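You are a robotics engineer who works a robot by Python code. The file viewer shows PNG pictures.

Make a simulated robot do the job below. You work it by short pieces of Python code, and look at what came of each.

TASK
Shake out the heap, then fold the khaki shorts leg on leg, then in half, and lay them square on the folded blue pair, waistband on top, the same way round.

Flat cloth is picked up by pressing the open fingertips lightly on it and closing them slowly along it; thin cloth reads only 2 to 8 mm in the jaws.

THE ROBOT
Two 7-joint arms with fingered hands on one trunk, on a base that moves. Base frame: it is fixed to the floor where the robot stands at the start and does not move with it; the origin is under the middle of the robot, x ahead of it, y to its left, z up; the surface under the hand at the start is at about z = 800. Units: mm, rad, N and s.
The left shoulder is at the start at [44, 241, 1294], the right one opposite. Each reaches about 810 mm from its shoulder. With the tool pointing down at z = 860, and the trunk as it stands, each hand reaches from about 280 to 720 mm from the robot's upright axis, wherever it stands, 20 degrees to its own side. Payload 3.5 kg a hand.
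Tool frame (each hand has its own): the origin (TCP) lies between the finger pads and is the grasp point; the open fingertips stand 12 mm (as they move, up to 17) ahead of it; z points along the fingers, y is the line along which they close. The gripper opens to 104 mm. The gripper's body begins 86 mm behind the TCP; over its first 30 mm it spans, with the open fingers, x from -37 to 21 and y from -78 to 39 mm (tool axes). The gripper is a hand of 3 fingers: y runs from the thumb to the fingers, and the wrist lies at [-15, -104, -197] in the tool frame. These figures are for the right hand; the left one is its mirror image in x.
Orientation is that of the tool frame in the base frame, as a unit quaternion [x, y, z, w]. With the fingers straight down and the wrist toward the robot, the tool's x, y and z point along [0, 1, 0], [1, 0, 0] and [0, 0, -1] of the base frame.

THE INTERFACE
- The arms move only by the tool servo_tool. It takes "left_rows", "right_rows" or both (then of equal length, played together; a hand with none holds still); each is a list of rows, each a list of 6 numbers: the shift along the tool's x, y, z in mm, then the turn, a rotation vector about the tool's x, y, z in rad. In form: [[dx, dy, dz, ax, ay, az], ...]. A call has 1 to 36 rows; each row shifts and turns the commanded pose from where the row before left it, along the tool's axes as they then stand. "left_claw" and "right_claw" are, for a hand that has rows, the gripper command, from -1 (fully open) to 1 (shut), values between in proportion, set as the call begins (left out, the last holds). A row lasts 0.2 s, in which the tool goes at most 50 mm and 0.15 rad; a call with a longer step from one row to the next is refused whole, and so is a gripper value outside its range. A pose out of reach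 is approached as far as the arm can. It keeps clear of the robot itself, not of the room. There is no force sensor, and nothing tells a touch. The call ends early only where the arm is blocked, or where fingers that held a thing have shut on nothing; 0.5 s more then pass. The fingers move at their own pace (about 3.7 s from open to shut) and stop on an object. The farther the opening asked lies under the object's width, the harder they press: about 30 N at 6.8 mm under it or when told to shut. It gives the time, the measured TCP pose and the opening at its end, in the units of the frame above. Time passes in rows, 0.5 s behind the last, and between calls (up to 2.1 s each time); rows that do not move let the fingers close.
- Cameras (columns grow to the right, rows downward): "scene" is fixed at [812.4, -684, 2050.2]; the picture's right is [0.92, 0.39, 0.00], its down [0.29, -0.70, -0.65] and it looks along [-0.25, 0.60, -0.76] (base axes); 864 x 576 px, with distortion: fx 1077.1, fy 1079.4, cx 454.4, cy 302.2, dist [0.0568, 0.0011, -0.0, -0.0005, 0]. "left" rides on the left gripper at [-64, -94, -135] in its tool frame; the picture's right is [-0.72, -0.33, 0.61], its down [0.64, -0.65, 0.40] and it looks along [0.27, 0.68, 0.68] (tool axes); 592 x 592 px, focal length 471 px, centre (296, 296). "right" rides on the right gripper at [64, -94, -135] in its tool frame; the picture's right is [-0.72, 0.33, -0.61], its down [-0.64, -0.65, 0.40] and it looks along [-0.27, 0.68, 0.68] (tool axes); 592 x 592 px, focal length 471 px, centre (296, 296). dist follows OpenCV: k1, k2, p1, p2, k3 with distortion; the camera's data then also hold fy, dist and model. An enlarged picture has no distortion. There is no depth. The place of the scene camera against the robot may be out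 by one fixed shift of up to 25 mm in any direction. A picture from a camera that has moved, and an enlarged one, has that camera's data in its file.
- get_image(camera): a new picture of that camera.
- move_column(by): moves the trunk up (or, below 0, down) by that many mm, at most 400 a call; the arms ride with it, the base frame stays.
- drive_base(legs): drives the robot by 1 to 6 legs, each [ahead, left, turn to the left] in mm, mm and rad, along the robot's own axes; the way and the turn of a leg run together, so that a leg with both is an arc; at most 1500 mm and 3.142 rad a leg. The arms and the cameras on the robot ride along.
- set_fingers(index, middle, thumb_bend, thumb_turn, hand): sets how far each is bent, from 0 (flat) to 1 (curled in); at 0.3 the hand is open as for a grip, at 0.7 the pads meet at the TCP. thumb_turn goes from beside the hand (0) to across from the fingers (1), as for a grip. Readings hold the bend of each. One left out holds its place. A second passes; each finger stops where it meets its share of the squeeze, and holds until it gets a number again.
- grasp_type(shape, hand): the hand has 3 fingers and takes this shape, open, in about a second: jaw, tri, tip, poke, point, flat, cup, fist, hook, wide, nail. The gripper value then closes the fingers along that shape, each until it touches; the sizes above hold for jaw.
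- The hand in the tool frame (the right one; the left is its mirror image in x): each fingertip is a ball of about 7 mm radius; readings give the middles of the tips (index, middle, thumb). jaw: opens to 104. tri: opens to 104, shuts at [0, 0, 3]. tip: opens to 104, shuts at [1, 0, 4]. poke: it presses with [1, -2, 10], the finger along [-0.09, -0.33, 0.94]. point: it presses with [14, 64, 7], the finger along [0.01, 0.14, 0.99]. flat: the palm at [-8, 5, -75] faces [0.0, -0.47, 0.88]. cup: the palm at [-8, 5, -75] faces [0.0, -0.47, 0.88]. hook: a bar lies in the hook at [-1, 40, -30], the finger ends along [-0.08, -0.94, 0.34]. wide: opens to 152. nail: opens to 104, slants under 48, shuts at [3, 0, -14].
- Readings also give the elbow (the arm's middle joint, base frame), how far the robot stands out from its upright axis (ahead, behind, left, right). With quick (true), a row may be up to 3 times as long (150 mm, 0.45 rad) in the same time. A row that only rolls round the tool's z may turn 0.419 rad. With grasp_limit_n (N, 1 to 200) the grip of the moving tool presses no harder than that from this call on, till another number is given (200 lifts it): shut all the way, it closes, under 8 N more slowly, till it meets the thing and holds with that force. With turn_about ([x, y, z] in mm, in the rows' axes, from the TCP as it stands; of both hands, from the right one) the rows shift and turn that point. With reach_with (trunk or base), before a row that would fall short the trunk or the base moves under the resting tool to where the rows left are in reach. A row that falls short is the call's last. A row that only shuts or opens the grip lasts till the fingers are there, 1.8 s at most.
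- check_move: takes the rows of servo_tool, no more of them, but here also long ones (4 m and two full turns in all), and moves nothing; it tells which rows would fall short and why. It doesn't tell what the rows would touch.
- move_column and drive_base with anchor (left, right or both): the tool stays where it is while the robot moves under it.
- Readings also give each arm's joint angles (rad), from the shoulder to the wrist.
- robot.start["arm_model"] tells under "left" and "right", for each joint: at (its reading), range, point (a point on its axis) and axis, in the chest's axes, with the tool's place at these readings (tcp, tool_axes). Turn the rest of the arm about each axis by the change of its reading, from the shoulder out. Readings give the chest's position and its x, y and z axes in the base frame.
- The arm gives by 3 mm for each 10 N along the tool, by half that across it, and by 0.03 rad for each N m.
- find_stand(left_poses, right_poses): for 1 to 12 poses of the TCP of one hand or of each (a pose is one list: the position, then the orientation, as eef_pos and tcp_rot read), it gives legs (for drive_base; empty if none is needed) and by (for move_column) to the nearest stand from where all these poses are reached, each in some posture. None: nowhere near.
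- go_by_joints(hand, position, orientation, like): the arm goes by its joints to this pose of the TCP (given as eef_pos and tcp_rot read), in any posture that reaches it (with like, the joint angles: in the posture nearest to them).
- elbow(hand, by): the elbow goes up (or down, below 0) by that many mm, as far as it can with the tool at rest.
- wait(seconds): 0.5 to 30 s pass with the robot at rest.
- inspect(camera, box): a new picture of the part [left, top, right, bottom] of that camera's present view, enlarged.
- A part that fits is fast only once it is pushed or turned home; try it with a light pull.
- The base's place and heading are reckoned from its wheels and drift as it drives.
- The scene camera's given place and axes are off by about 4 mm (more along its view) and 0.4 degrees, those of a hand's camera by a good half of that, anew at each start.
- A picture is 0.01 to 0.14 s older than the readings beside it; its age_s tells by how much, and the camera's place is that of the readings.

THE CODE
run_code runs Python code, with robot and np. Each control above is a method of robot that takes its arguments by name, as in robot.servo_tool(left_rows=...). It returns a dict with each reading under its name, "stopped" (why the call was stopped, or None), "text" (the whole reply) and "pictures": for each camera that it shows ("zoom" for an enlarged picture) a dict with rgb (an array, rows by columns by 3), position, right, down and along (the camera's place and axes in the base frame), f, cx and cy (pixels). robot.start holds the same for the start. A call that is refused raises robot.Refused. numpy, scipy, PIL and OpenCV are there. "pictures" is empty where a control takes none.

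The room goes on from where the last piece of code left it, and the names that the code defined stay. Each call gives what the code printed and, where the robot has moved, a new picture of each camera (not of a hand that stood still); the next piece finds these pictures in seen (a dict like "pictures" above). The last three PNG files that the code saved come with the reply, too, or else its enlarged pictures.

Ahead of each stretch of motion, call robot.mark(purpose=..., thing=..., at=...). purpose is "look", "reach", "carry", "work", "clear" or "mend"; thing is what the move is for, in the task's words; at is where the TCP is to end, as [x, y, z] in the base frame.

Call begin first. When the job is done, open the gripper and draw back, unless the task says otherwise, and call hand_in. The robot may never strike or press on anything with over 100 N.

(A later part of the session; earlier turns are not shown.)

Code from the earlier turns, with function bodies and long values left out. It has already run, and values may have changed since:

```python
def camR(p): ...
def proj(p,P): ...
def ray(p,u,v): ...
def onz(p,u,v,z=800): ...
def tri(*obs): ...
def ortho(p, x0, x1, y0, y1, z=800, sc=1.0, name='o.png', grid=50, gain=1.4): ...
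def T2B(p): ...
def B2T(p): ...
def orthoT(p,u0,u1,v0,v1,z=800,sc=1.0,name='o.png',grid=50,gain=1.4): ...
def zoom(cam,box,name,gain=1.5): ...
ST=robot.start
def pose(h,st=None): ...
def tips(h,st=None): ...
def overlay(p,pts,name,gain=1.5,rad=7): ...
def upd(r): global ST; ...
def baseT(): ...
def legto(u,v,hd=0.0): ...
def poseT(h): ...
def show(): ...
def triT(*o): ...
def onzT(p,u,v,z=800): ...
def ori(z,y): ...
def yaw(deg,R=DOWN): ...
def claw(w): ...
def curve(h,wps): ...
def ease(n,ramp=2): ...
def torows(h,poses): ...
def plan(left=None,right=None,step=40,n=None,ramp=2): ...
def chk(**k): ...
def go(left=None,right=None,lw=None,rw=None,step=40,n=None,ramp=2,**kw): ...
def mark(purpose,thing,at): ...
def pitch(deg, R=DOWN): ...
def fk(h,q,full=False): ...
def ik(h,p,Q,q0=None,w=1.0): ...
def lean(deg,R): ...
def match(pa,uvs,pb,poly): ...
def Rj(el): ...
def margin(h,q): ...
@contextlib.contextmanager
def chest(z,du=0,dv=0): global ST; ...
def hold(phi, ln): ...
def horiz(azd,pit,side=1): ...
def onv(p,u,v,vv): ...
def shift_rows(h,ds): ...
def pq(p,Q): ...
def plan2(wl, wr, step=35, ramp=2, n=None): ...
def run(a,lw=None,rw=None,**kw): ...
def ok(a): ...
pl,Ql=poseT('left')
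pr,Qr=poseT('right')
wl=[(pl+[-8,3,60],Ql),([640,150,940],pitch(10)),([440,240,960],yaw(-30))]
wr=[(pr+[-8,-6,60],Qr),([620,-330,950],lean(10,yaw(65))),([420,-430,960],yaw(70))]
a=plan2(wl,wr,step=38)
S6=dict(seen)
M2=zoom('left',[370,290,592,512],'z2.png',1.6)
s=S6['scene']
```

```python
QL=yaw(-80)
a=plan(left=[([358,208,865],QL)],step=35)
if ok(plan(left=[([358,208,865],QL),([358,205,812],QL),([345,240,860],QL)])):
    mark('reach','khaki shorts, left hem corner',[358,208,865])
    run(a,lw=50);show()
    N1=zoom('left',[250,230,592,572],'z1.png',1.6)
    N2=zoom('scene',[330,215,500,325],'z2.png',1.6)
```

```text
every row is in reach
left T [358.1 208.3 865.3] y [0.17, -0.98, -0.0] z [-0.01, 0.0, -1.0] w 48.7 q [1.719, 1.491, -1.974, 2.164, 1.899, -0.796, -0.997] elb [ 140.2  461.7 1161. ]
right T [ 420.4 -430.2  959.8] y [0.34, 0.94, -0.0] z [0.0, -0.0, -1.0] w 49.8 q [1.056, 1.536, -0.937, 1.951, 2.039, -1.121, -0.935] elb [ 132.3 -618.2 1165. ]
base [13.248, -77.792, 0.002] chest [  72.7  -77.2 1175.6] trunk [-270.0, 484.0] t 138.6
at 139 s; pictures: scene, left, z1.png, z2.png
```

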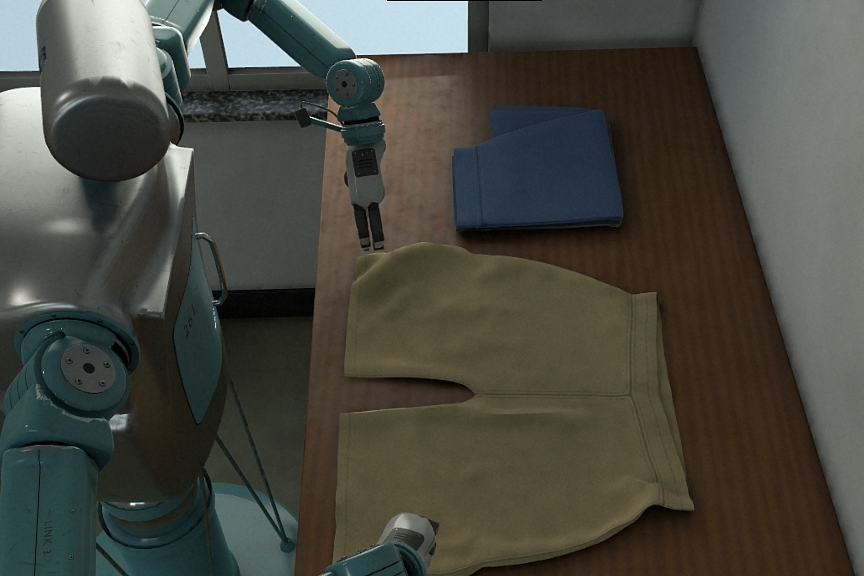

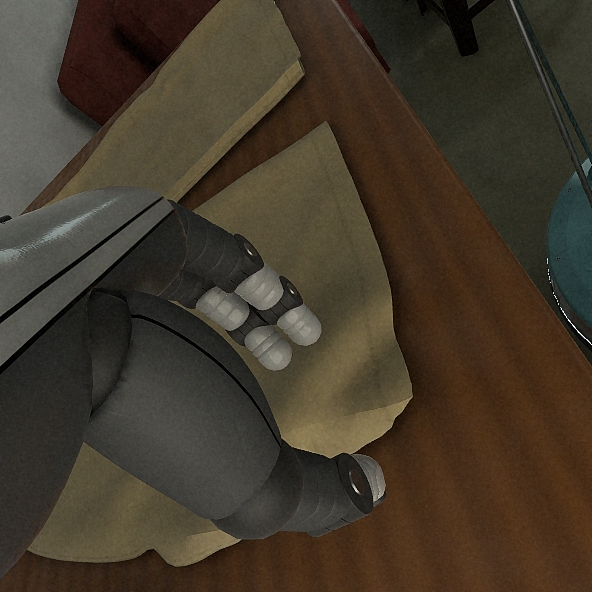

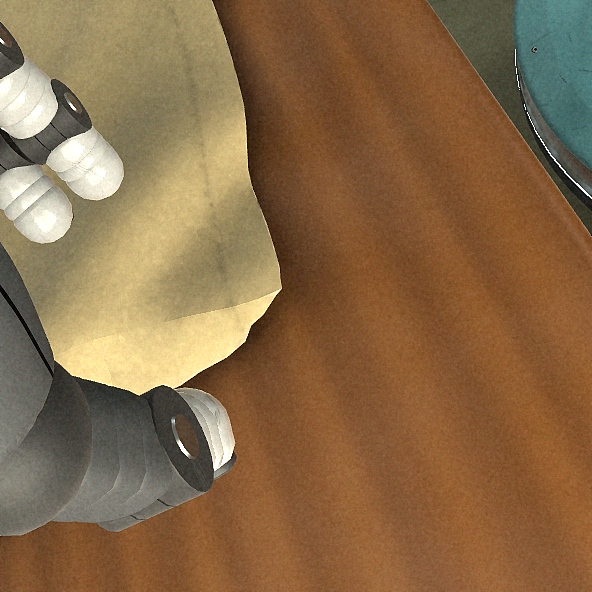

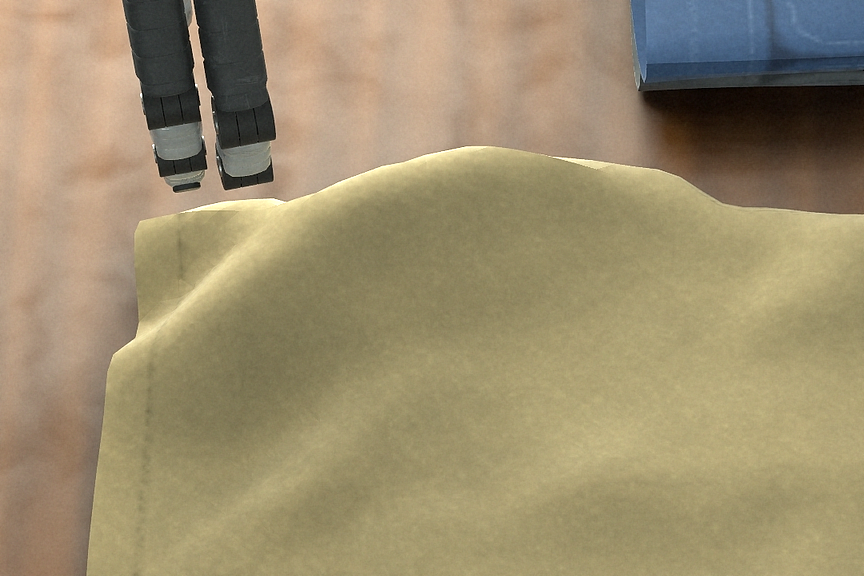

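```python
S7=dict(seen)
print('roll top at hem',triT((N1,282,290),(N2,138,222)))
print('stitch at roll',triT((N1,232,308),(N2,180,214)))
print('inner hem',triT((S7['left'],327,122),(S7['scene'],345,376)))
match(N2,[(113,355),(136,335),(135,270)],N1,[(215,0),(240,90),(248,170),(270,240),(282,290)])
print('lower outline on table',[onzT(N1,*uv,802) for uv in[(282,290),(252,322),(246,342),(180,387)]],[onzT(S7['left'],*uv,802) for uv in[(240,541),(180,566),(150,549),(90,563)]])
match(M2,[(45,205),(80,280),(140,270),(245,345),(340,389),(490,380),(585,446)],S6['scene'],[(500,256),(470,253),(460,246),(445,244),(425,242),(400,248),(385,252),(365,255),(358,257)])
N3=zoom('left',[330,340,450,460],'z1.png',1.5)
N4=zoom('left',[100,480,260,592],'z2.png',1.5)
```

```text
roll top at hem (array([341. , 203.6, 809.5]), [0.5, 0.5])
stitch at roll (array([354.2, 203.4, 812.9]), [0.5, 0.5])
inner hem (array([327.6, -22.7, 801. ]), [0.1, 0.1])
(113, 355) [242.9 118.7] (array([334. , 150.1, 807.6]), [0.0, 0.0])
(136, 335) [248.6 171.8] (array([340.3, 163.2, 801.8]), [0.0, 0.0])
(135, 270) [266.1 227.4] (array([339.9, 184.9, 807.6]), [0.0, 0.0])
lower outline on table [array([343.9, 200.3, 802. ]), array([355. , 204.6, 802. ]), array([358.5, 208.8, 802. ]), array([381.2, 212.1, 802. ])] [array([458.6, 227.7, 802. ]), array([504.6, 227. , 802. ]), array([530.1, 211.1, 802. ]), array([590.7, 202.2, 802. ])]
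(45, 205) [469.  252.3] (array([517.1, 210.4, 806.2]), [0.0, 0.0])
(80, 280) [455.8 245.4] (array([496.7, 224.3, 808. ]), [0.0, 0.0])
(140, 270) [442.9 243.8] (array([476. , 216.4, 820.7]), [0.1, 0.1])
(245, 345) [423.7 242.3] (array([446. , 221.6, 820.1]), [0.1, 0.1])
(340, 389) [411.5 245.2] (array([426.4, 221.1, 814.5]), [0.0, 0.0])
(490, 380) [394.6 249.4] (array([399.9, 207.3, 820.4]), [0.0, 0.0])
(585, 446) [384.5 252.1] (array([383.5, 210.8, 811.4]), [0.0, 0.0])
at 139 s; pictures: z1.png, z2.png
```

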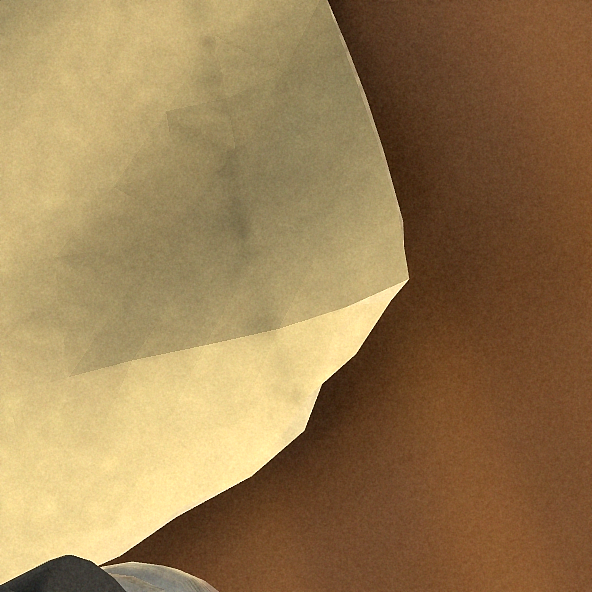

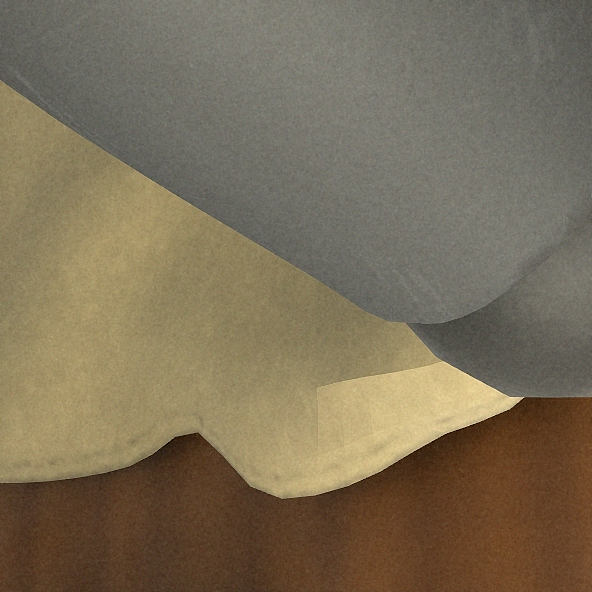

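```python
mark('reach','khaki shorts, left hem corner',[364,166,816])
go(left=[([363,172,840],QL),([364,166,816],QL)],lw=42,step=16)
upd(robot.servo_tool(left_rows=[[0]*6]*2,left_claw=1));show()
mark('work','khaki shorts: pull the left leg flat',[362,172,890])
go(left=[([362,170,890],QL)],step=18);show()
```

```text
left T [364.2 166.9 816.4] y [0.18, -0.98, -0.0] z [0.0, 0.0, -1.0] w 0.0 q [1.663, 1.302, -2.107, 2.133, 1.745, -0.562, -0.855] elb [ 192.1  447.7 1152. ]
right T [ 420.2 -430.1  960.1] y [0.34, 0.94, -0.0] z [0.0, -0.0, -1.0] w 49.8 q [1.056, 1.536, -0.937, 1.951, 2.039, -1.121, -0.935] elb [ 132.3 -618.2 1165. ]
base [13.248, -77.792, 0.002] chest [  72.4  -77.3 1176.1] trunk [-270.0, 484.0] t 142.9
left T [362.2 169.6 889.4] y [0.18, -0.98, -0.0] z [0.0, 0.0, -1.0] w 0.0 q [1.794, 1.419, -1.981, 2.253, 1.81, -0.78, -0.778] elb [ 161.8  458.4 1167. ]
right T [ 420.4 -430.3  960. ] y [0.34, 0.94, -0.0] z [0.0, -0.0, -1.0] w 49.8 q [1.056, 1.536, -0.937, 1.951, 2.039, -1.121, -0.935] elb [ 132.3 -618.2 1166. ]
base [13.248, -77.792, 0.002] chest [  72.7  -77.4 1176.1] trunk [-270.0, 484.0] t 144.9
at 145 s; pictures: scene, left
```

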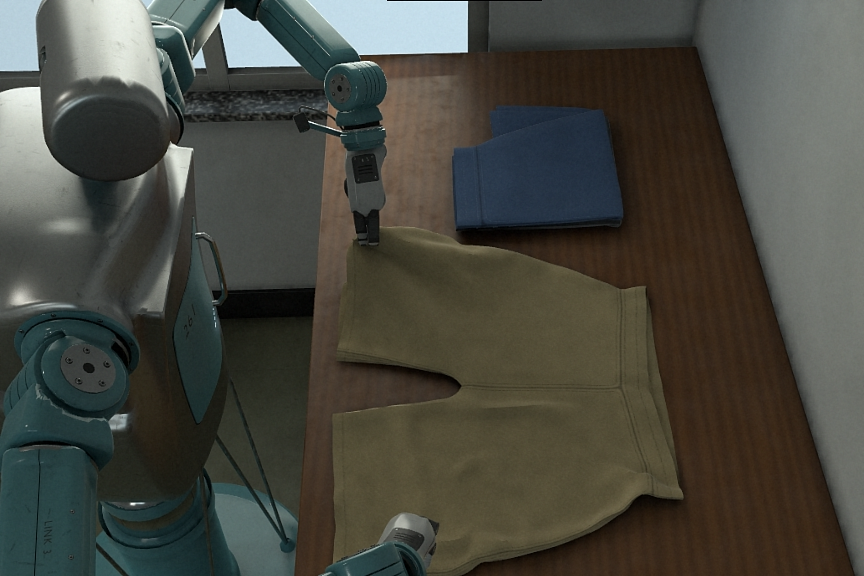

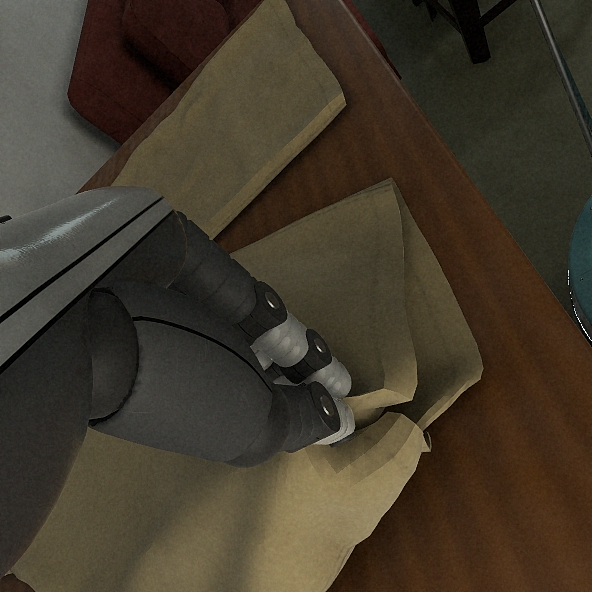

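```python
S8=dict(seen)
P1=zoom('left',[280,300,520,540],'z1.png',1.9)
P2=zoom('scene',[310,190,540,400],'z2.png',1.9)
orthoT(S8['scene'],250,900,-450,350,z=805,sc=1.2,name='z3.png',gain=1.7)
```

```text
at 145 s; pictures: z1.png, z2.png, z3.png
```

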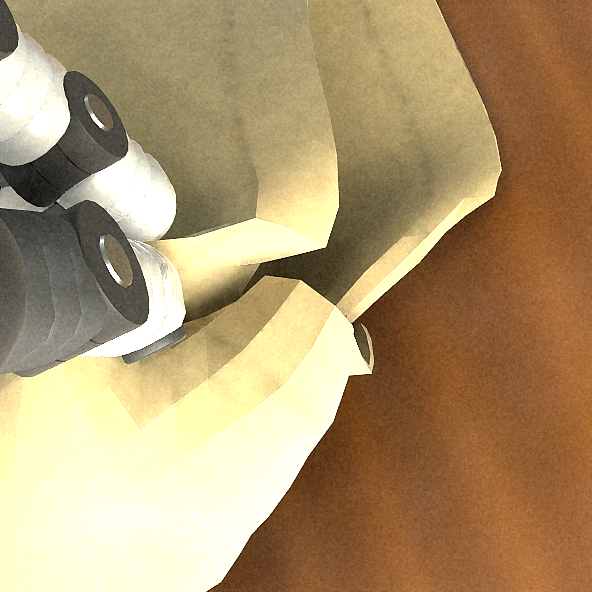

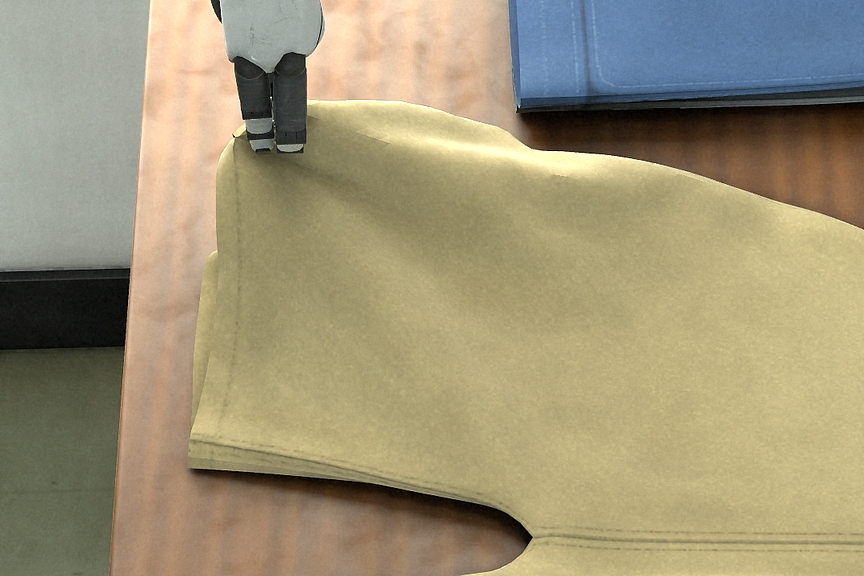

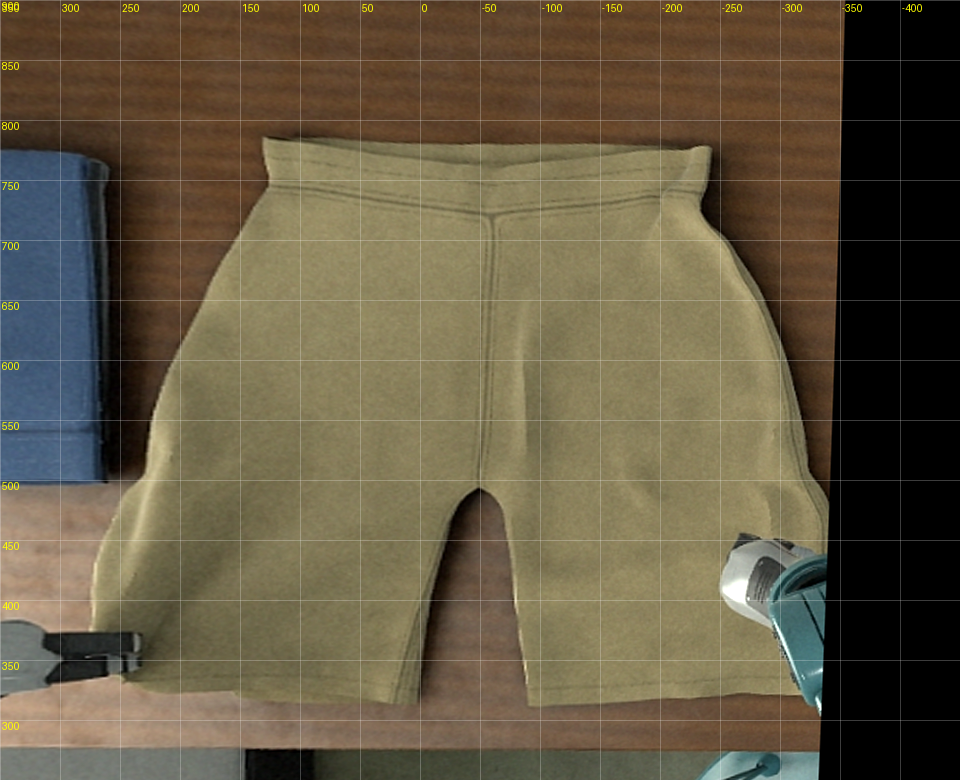

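```python
print('liftoff',triT((P1,499,180),(P2,213,252)))
for z in(820,835,850,865): P=onzT(P1,371,372,z);print(z,P,proj(P2,T2B(P))[0])
print('top',triT((P1,300,280),(P2,233,137)))
print('inner',triT((S8['left'],392,179),(P2,188,466)))
P3=zoom('left',[380,380,470,470],'z1.png',1.9)
```

```text
liftoff (array([321.4, 156.5, 803.5]), [1.6, 1.6])
820 [352.2 184.6 820. ] [264.  194.7]
835 [347.  189.5 835. ] [253.2 170.4]
850 [341.8 194.4 850. ] [242.4 145.9]
865 [336.6 199.3 865. ] [231.4 121.2]
top (array([339.2, 184.1, 868.6]), [1.2, 1.2])
inner (array([314.1,   6.4, 801.7]), [0.2, 0.2])
at 145 s; pictures: z1.png
```

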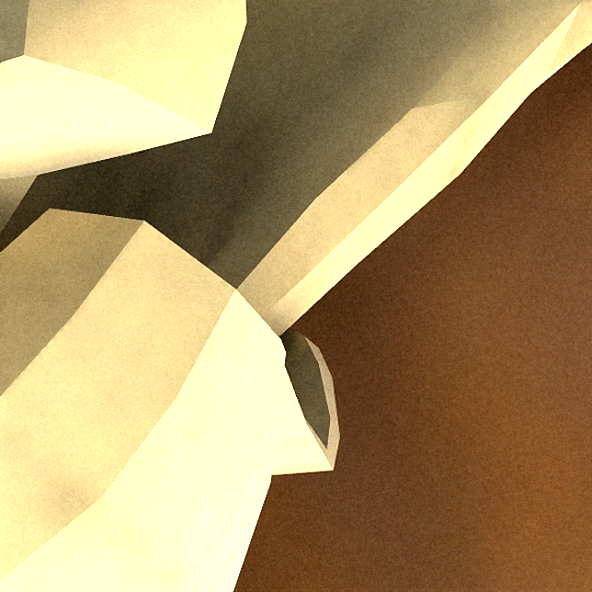

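```python
mark('work','khaki shorts: lay the left leg flat',[355,186,820])
go(left=[([358,184,862],lean(0,QL)),([355,186,820],QL)],step=14);show()
P4=zoom('left',[280,280,560,560],'z1.png',1.7)
```

```text
left T [354.7 185.3 820. ] y [0.17, -0.99, -0.0] z [0.0, 0.0, -1.0] w 0.0 q [1.698, 1.375, -2.135, 2.142, 1.812, -0.602, -0.963] elb [ 172.2  454.7 1155. ]
right T [ 420.3 -430.3  960.1] y [0.34, 0.94, -0.0] z [0.0, -0.0, -1.0] w 49.8 q [1.056, 1.536, -0.937, 1.951, 2.039, -1.121, -0.935] elb [ 132.3 -618.2 1165. ]
base [13.248, -77.792, 0.002] chest [  72.7  -77.4 1175.7] trunk [-270.0, 484.0] t 147.1
at 147 s; pictures: scene, left, z1.png
```

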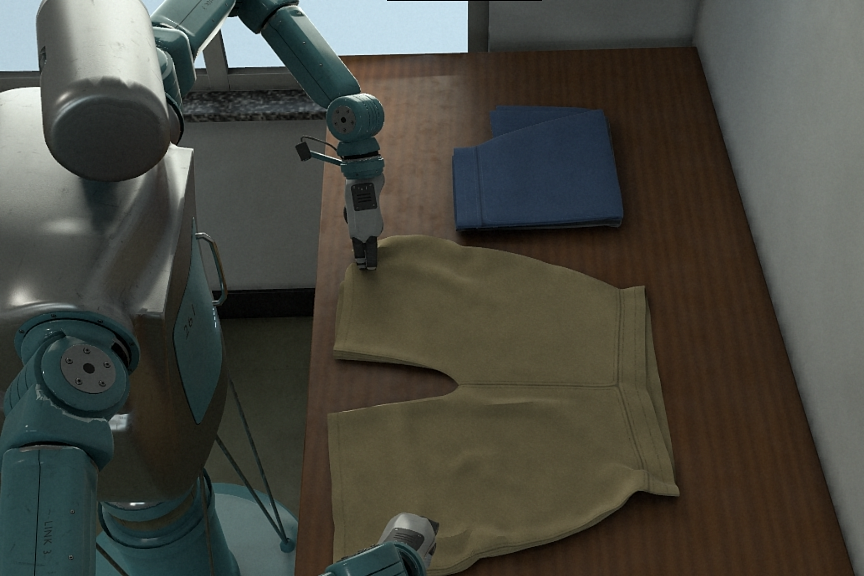

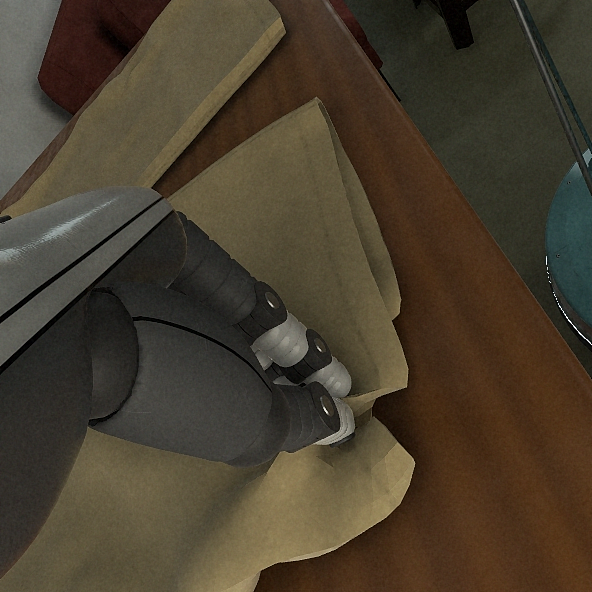

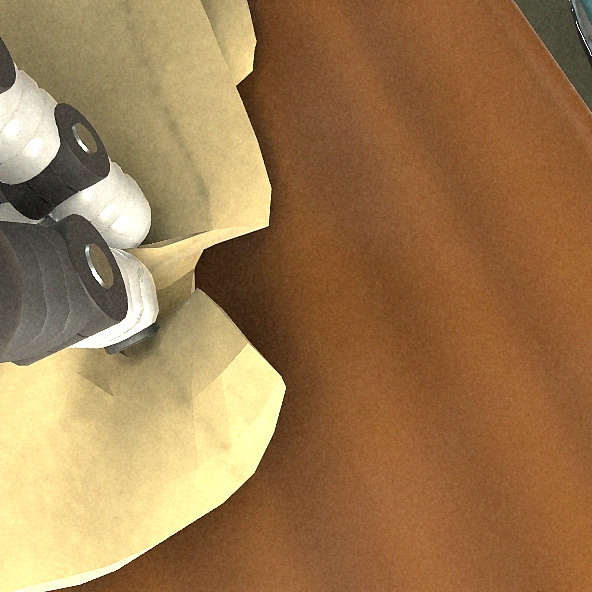

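```python
mark('mend','khaki shorts, outer edge of the left leg',[358,215,852])
run(dict(left_rows=shift_rows('left',[[0,0,0],[0,0,0],[0,0,0],[0,0,0],[0,0,0],[0,0,0],[0,0,2],[0,0,3]])),lw=48)
go(left=[([356,192,845],QL),([358,215,852],QL)],step=16);show()
S9=dict(left=robot.get_image(camera='left')['pictures']['left'])
Q1=zoom('left',[280,280,560,560],'z1.png',1.7)
Q2=zoom('scene',[310,190,540,400],'z2.png',1.9)
```

```text
left T [358.5 215.1 852.5] y [0.17, -0.98, 0.01] z [0.0, -0.01, -1.0] w 48.2 q [1.751, 1.489, -2.056, 2.131, 1.93, -0.757, -1.073] elb [ 140.2  461.7 1161. ]
right T [ 420.3 -430.2  960.1] y [0.34, 0.94, -0.0] z [0.0, -0.0, -1.0] w 49.8 q [1.056, 1.536, -0.937, 1.951, 2.039, -1.121, -0.935] elb [ 132.3 -618.2 1165. ]
base [13.248, -77.792, 0.002] chest [  72.6  -77.3 1175.7] trunk [-270.0, 484.0] t 151.3
at 151 s; pictures: scene, left, z1.png, z2.png
```

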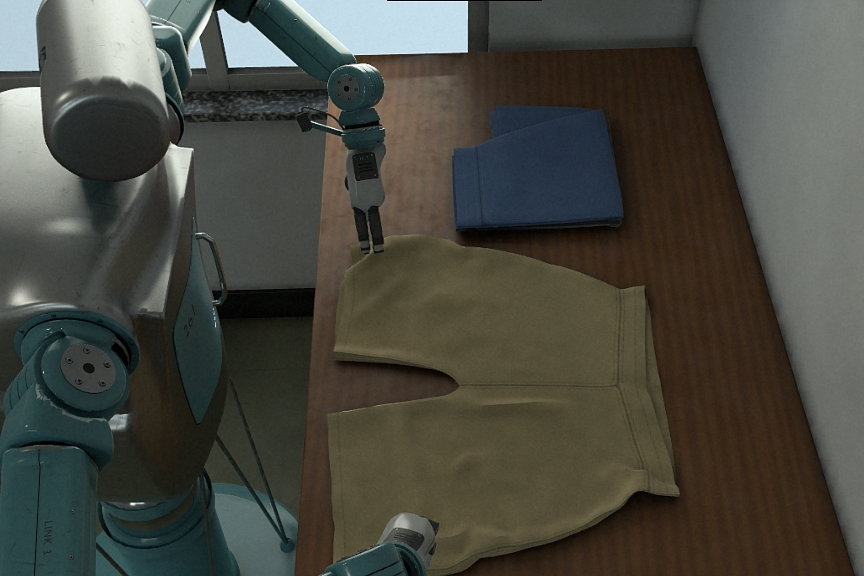

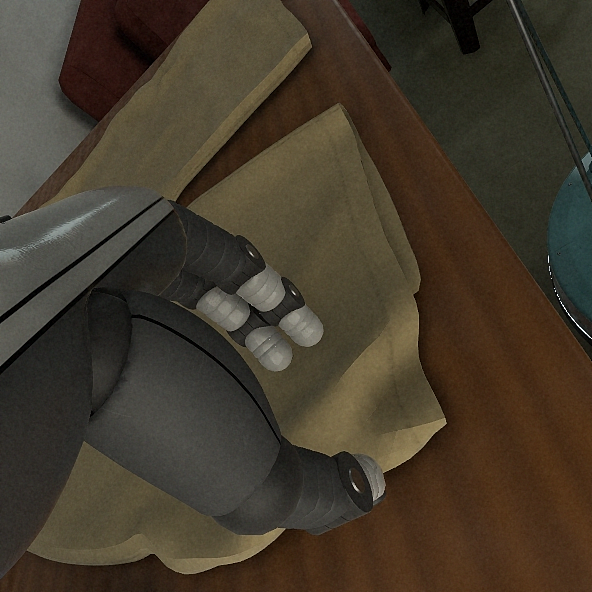

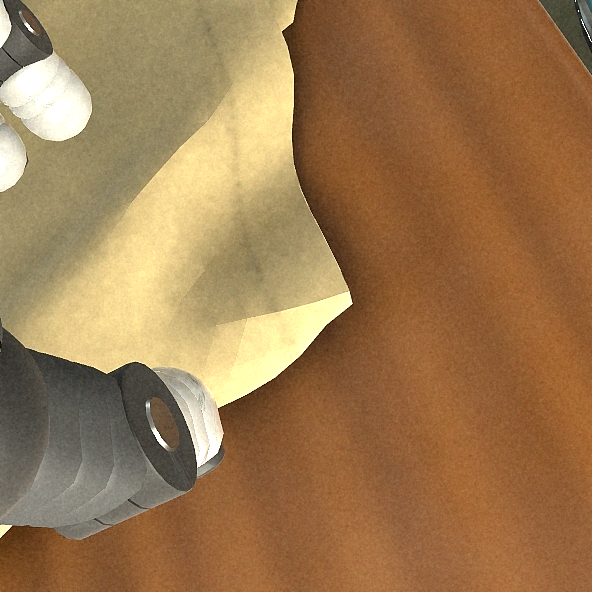

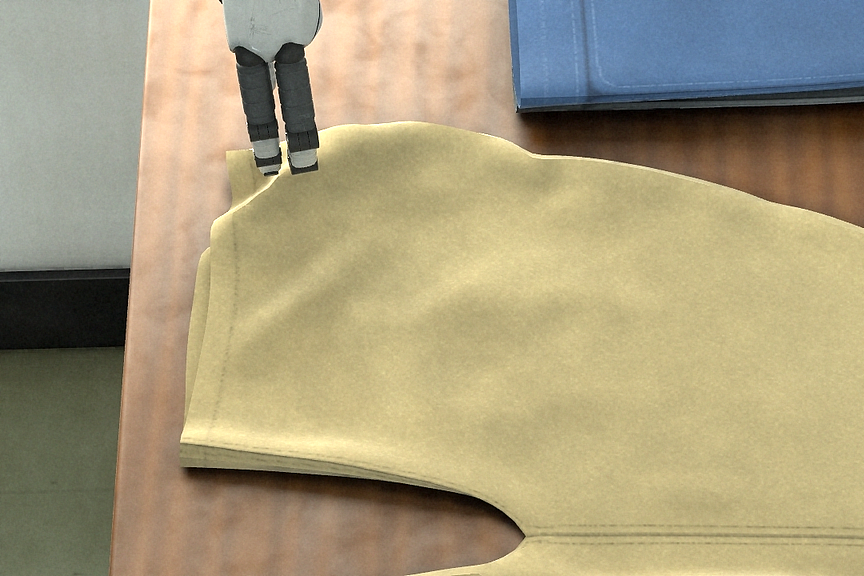

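```python
print('corner',triT((Q1,350,294),(Q2,227,151)),[onzT(Q1,*uv,803) for uv in[(352,303),(300,358),(222,407)]])
mark('mend','khaki shorts, outer edge of the left leg',[352,232,812])
go(left=[([354,234,830],QL),([353,234,812],QL)],lw=36,step=12);show()
```

```text
corner (array([329.1, 229.9, 809.2]), [0.2, 0.2]) [array([331. , 229.1, 803. ]), array([344.6, 234.4, 803. ]), array([363.2, 236.8, 803. ])]
left T [353.2 233.9 813.3] y [0.17, -0.98, -0.0] z [-0.01, 0.0, -1.0] w 35.9 q [1.655, 1.468, -2.089, 2.039, 1.981, -0.688, -1.223] elb [ 144.2  461.  1155. ]
right T [ 420.3 -430.3  960.2] y [0.34, 0.94, -0.0] z [0.0, -0.0, -1.0] w 49.8 q [1.056, 1.536, -0.937, 1.951, 2.039, -1.121, -0.935] elb [ 132.3 -618.2 1165. ]
base [13.248, -77.792, 0.002] chest [  72.5  -77.5 1175.8] trunk [-270.0, 484.0] t 152.8
at 153 s; pictures: scene, left
```

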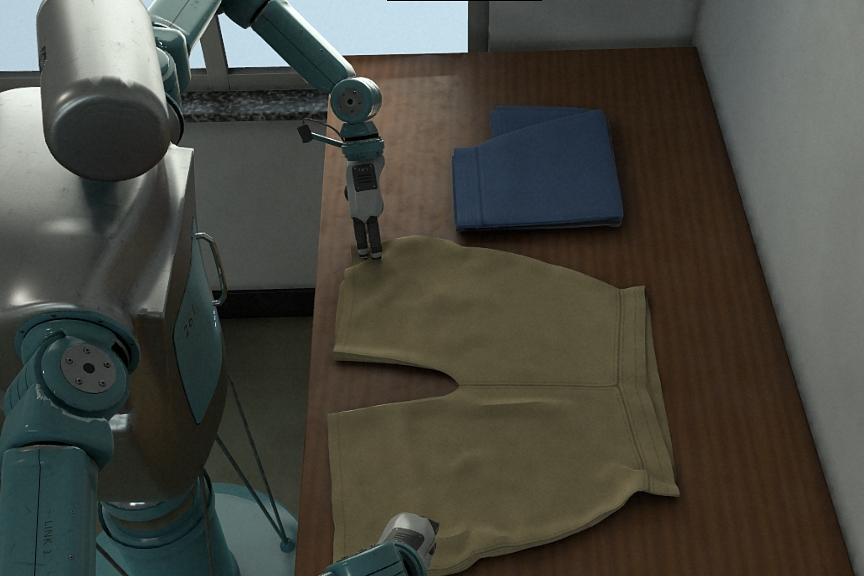

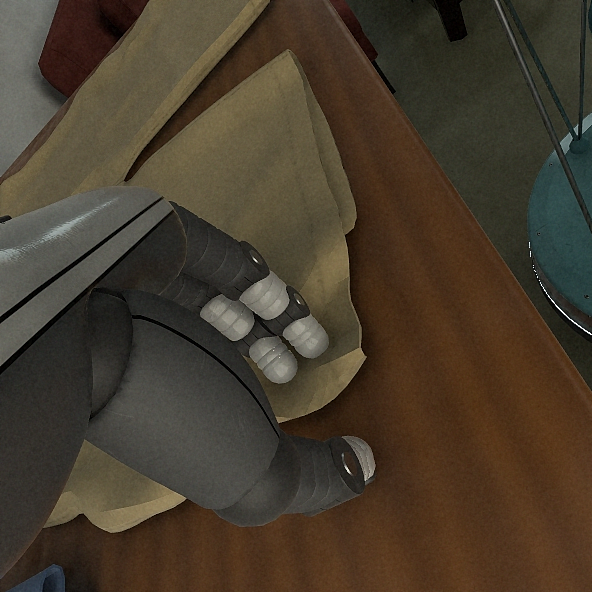

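```python
run(dict(left_rows=shift_rows('left',[[0,-1,-1.5],[0,-2,-0.5],[0,-2,0],[0,-2,0],[0,-2,0],[0,-2,0],[0,0,0],[0,0,0],[0,0,0]])),lw=0);show();print(ST['left_fingertips'])
go(left=[([354,222,840],QL),([356,205,885],QL)],step=16);show()
Q3=zoom('left',[280,280,560,560],'z1.png',1.7)
```

```text
left T [354.1 221.4 813.7] y [0.17, -0.98, 0.0] z [-0.0, -0.0, -1.0] w 0.0 q [1.649, 1.447, -2.087, 2.063, 1.944, -0.66, -1.168] elb [ 150.5  460.3 1154. ]
right T [ 420.1 -430.7  959.9] y [0.34, 0.94, -0.0] z [0.0, -0.0, -1.0] w 49.8 q [1.056, 1.536, -0.937, 1.951, 2.039, -1.121, -0.935] elb [ 132.3 -618.2 1165. ]
base [13.248, -77.792, 0.002] chest [  72.3  -77.9 1175.7] trunk [-270.0, 484.0] t 155.0
[[-5.9, 6.7, 5.3], [11.2, 4.1, 3.7], [0.6, -8.0, 3.8]]
left T [355.7 206.  881.7] y [0.17, -0.98, -0.0] z [-0.01, 0.0, -1.0] w 0.0 q [1.754, 1.513, -1.955, 2.199, 1.899, -0.84, -0.956] elb [ 134.3  463.3 1163. ]
right T [ 420.4 -430.2  960.1] y [0.34, 0.94, -0.0] z [0.0, -0.0, -1.0] w 49.8 q [1.056, 1.536, -0.937, 1.951, 2.039, -1.121, -0.935] elb [ 132.3 -618.2 1165. ]
base [13.248, -77.792, 0.002] chest [  72.7  -77.3 1175.7] trunk [-270.0, 484.0] t 157.2
at 158 s; pictures: scene, left, z1.png
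```

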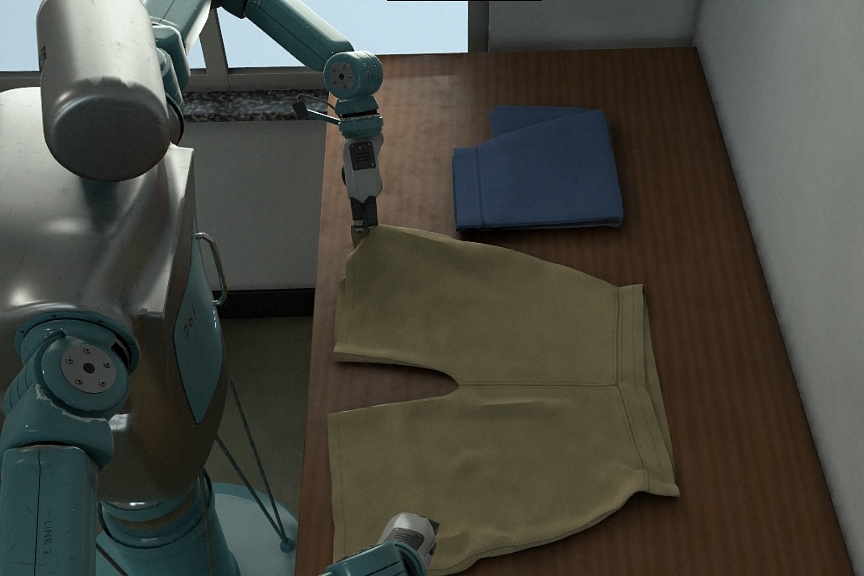

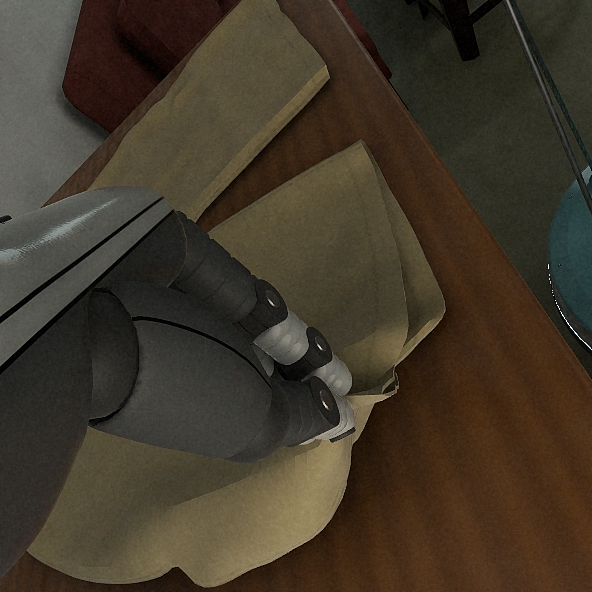

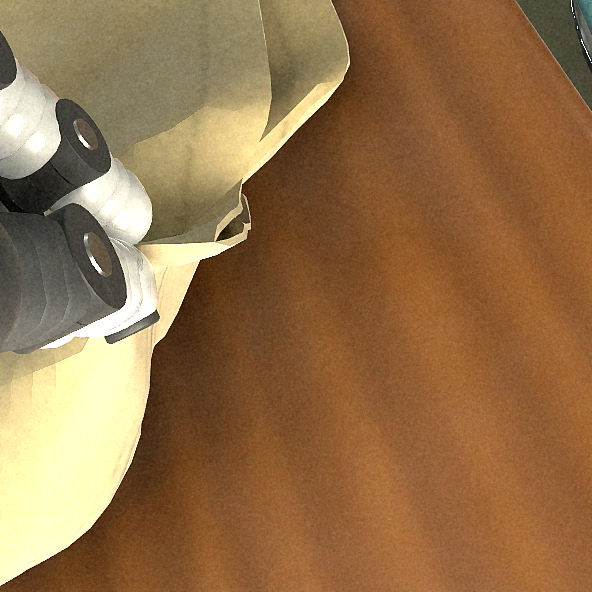

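```python
go(left=[([350,236,868],QL),([345,256,840],QL),([343,260,820],QL)],step=14);show()
Q4=zoom('left',[280,100,580,560],'z1.png',1.7)
```

```text
left T [342.9 259.8 819.6] y [0.17, -0.98, 0.0] z [0.0, -0.0, -1.0] w 0.0 q [1.614, 1.557, -2.025, 2.028, 2.023, -0.756, -1.321] elb [ 118.6  465.1 1157. ]
right T [ 420.4 -430.3  960.1] y [0.34, 0.94, -0.0] z [0.0, -0.0, -1.0] w 49.8 q [1.056, 1.536, -0.937, 1.951, 2.039, -1.121, -0.935] elb [ 132.3 -618.2 1165. ]
base [13.248, -77.792, 0.002] chest [  72.7  -77.4 1175.7] trunk [-270.0, 484.0] t 159.6
at 160 s; pictures: scene, left, z1.png
```

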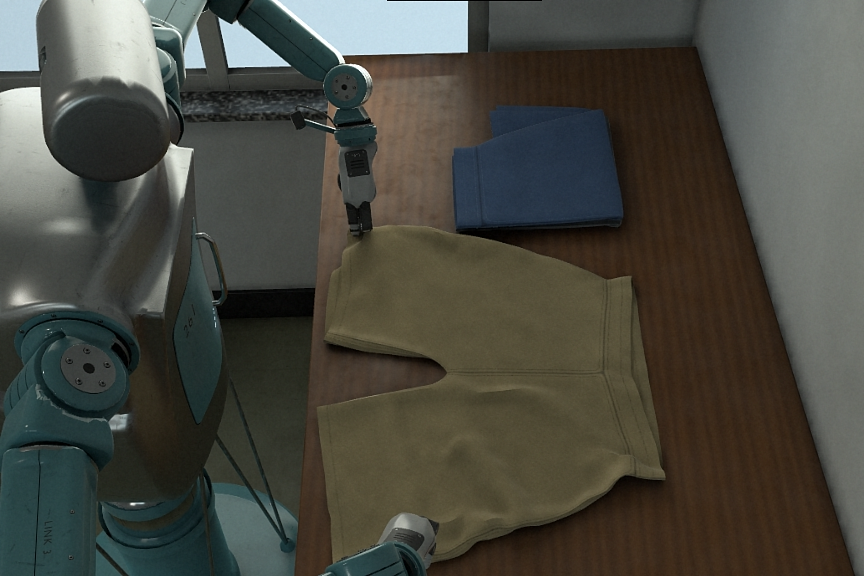

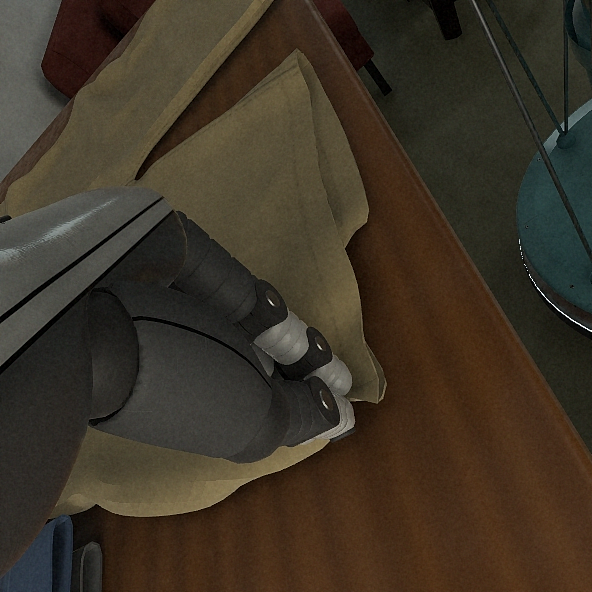

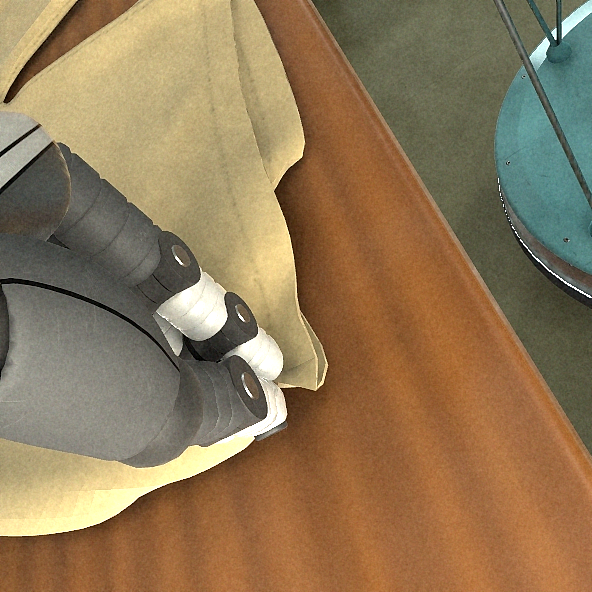

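```python
S10=dict(seen)
R1=zoom('left',[300,300,420,420],'z1.png',1.8)
R2=zoom('scene',[310,205,490,365],'z2.png',1.9)
orthoT(S10['scene'],250,900,-450,350,z=805,sc=1.2,name='z3.png',gain=1.7)
```

```text
at 160 s; pictures: z1.png, z2.png, z3.png
```

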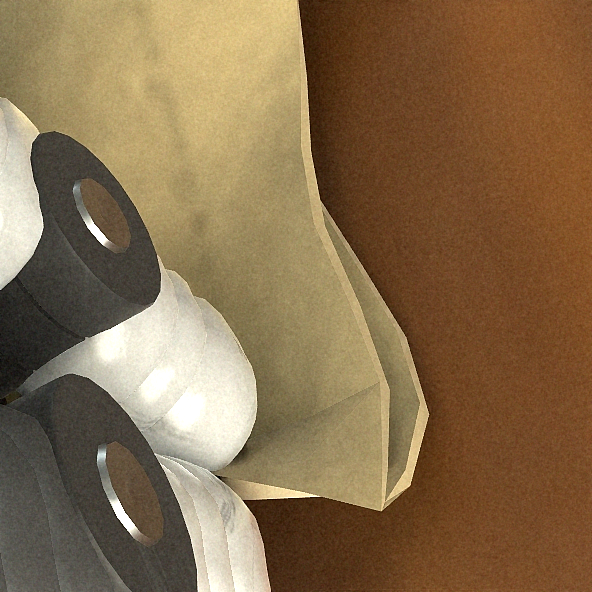

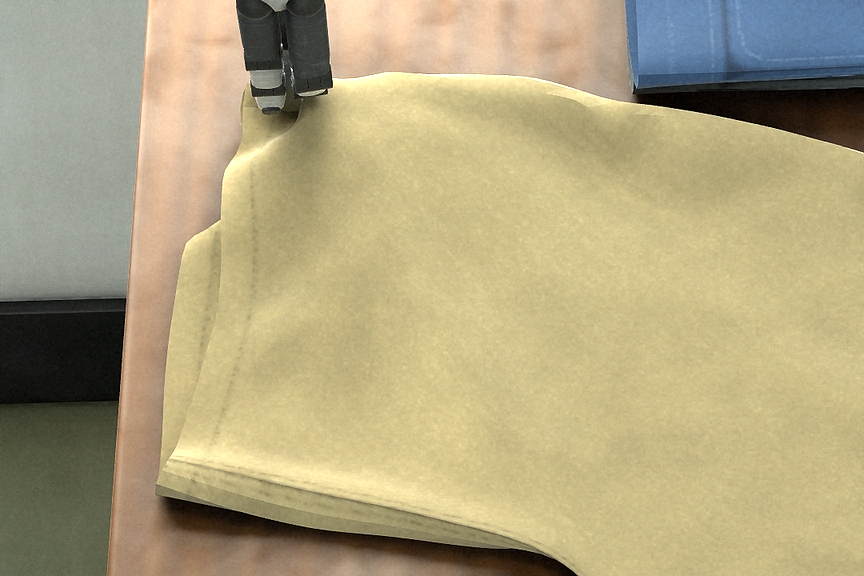

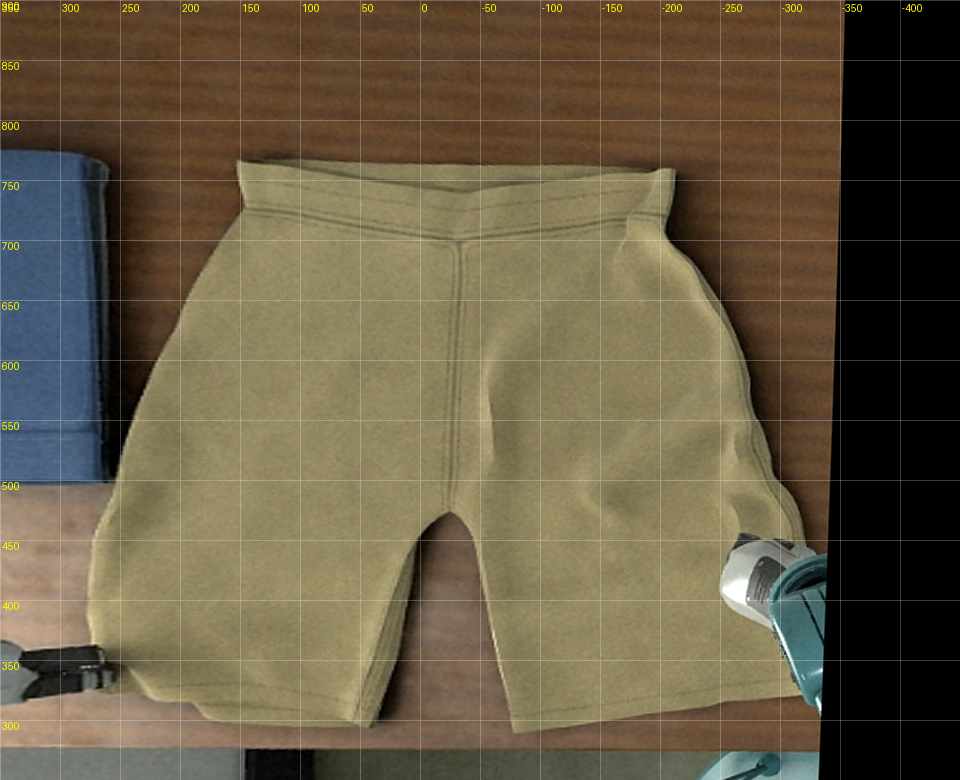

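```python
R3=zoom('right',[0,0,400,400],'z1.png',1.5)
R4=zoom('scene',[560,400,700,520],'z2.png',1.7)
a=plan2([([343,262,880],QL),([350,60,930],yaw(-80)),([350,-200,910],yaw(-80)),([345,-322,850],yaw(-80)),([345,-322,812],yaw(-80))],
        [([470,-410,960],yaw(72)),([600,-320,930],lean(15,yaw(75))),([700,-235,885],lean(28,yaw(75))),([733,-200,850],lean(30,yaw(75))),([733,-200,812],lean(30,yaw(75)))],step=40)
print(len(a['left_rows']));ok(a)
```

```text
21
every row is in reach
at 160 s; pictures: scene, z1.png, z2.png
```

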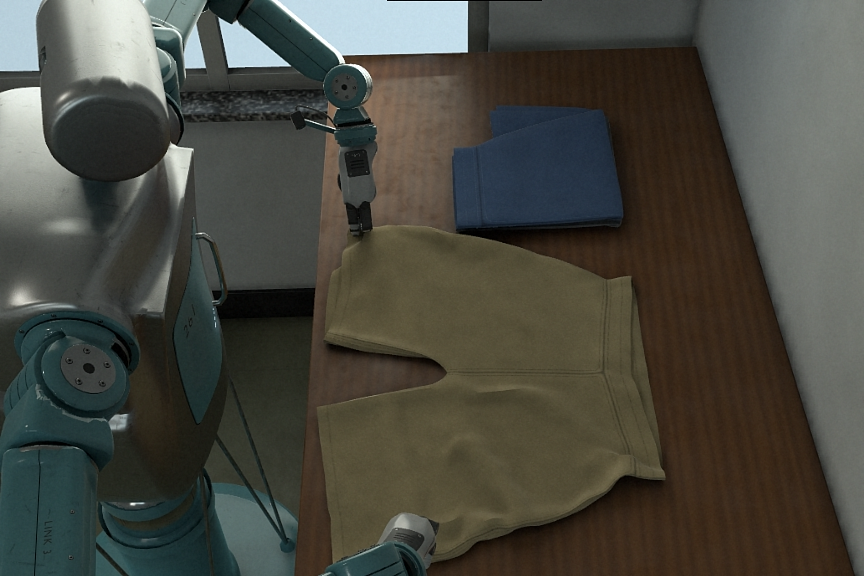

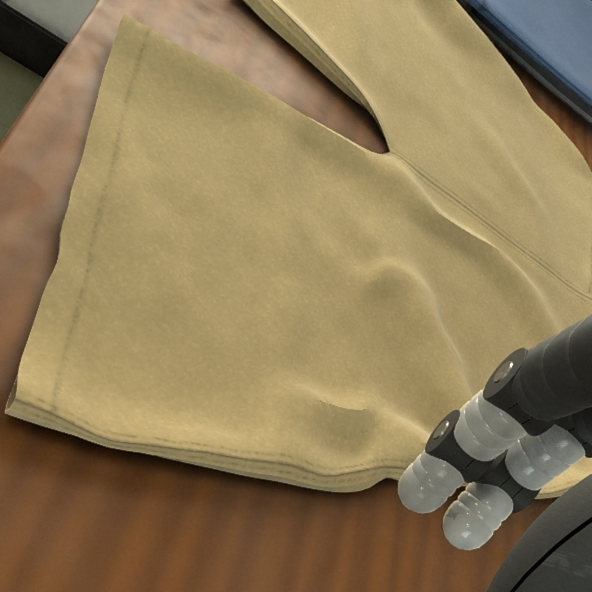

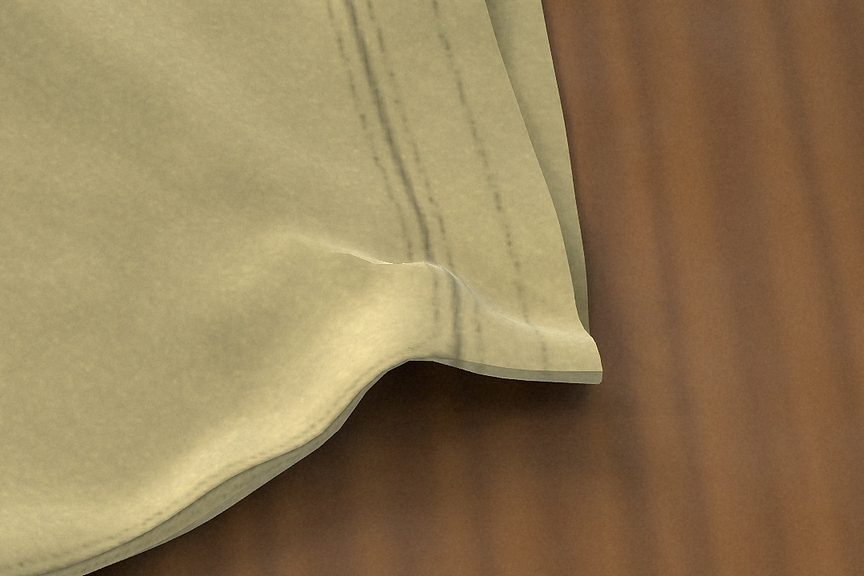

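```python
print('hem corner',onzT(R3,6,412,802),'inner',onzT(R3,124,15,803),'edge',onzT(R3,100,443,802))
print('wb',[onzT(R4,*uv,808) for uv in[(602,375),(520,375),(458,360),(400,362)]])
mark('clear','khaki shorts: let go of the left hem corner',[343,262,880])
run(dict(left_rows=shift_rows('left',[[0,0,0]]*4+[[0,0,2],[0,0,3]])),lw=36)
QR=lean(28,yaw(80))
a=plan2([([343,262,880],QL),([350,60,930],yaw(-80)),([350,-200,910],yaw(-82)),([350,-322,855],yaw(-85))],
        [([440,-422,960],yaw(71)),([590,-330,935],lean(15,yaw(75))),([690,-240,895],lean(26,yaw(80))),([725,-204,858],QR)],step=40)
if ok(a):
    mark('reach','khaki shorts, right hem corner and right end of the waistband',[350,-322,855])
    run(a,lw=40,rw=40);show()
```

```text
hem corner [ 323.6 -346.7  802. ] inner [287.4 -79.3 803. ] edge [ 360.  -345.1  802. ]
wb [array([ 759.5, -212.5,  808. ]), array([ 736.8, -211.7,  808. ]), array([ 720.4, -206.3,  808. ]), array([ 704.2, -206.3,  808. ])]
every row is in reach
left T [ 346.4 -322.1  854.5] y [0.08, -1.0, 0.0] z [0.0, -0.0, -1.0] w 40.4 q [1.316, -0.248, -1.6, 1.422, 1.031, -0.951, 0.225] elb [ 352.8   63.1 1060. ]
right T [ 725.4 -203.4  858.3] y [0.16, 0.98, 0.09] z [0.47, 0.0, -0.88] w 39.0 q [1.262, 0.325, -1.012, 0.813, 1.531, -0.829, -1.4] elb [ 363.1 -389.8 1056. ]
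base [13.248, -77.792, 0.002] chest [  72.2  -77.1 1176.4] trunk [-270.0, 484.0] t 166.1
at 166 s; pictures: scene, right, left
```

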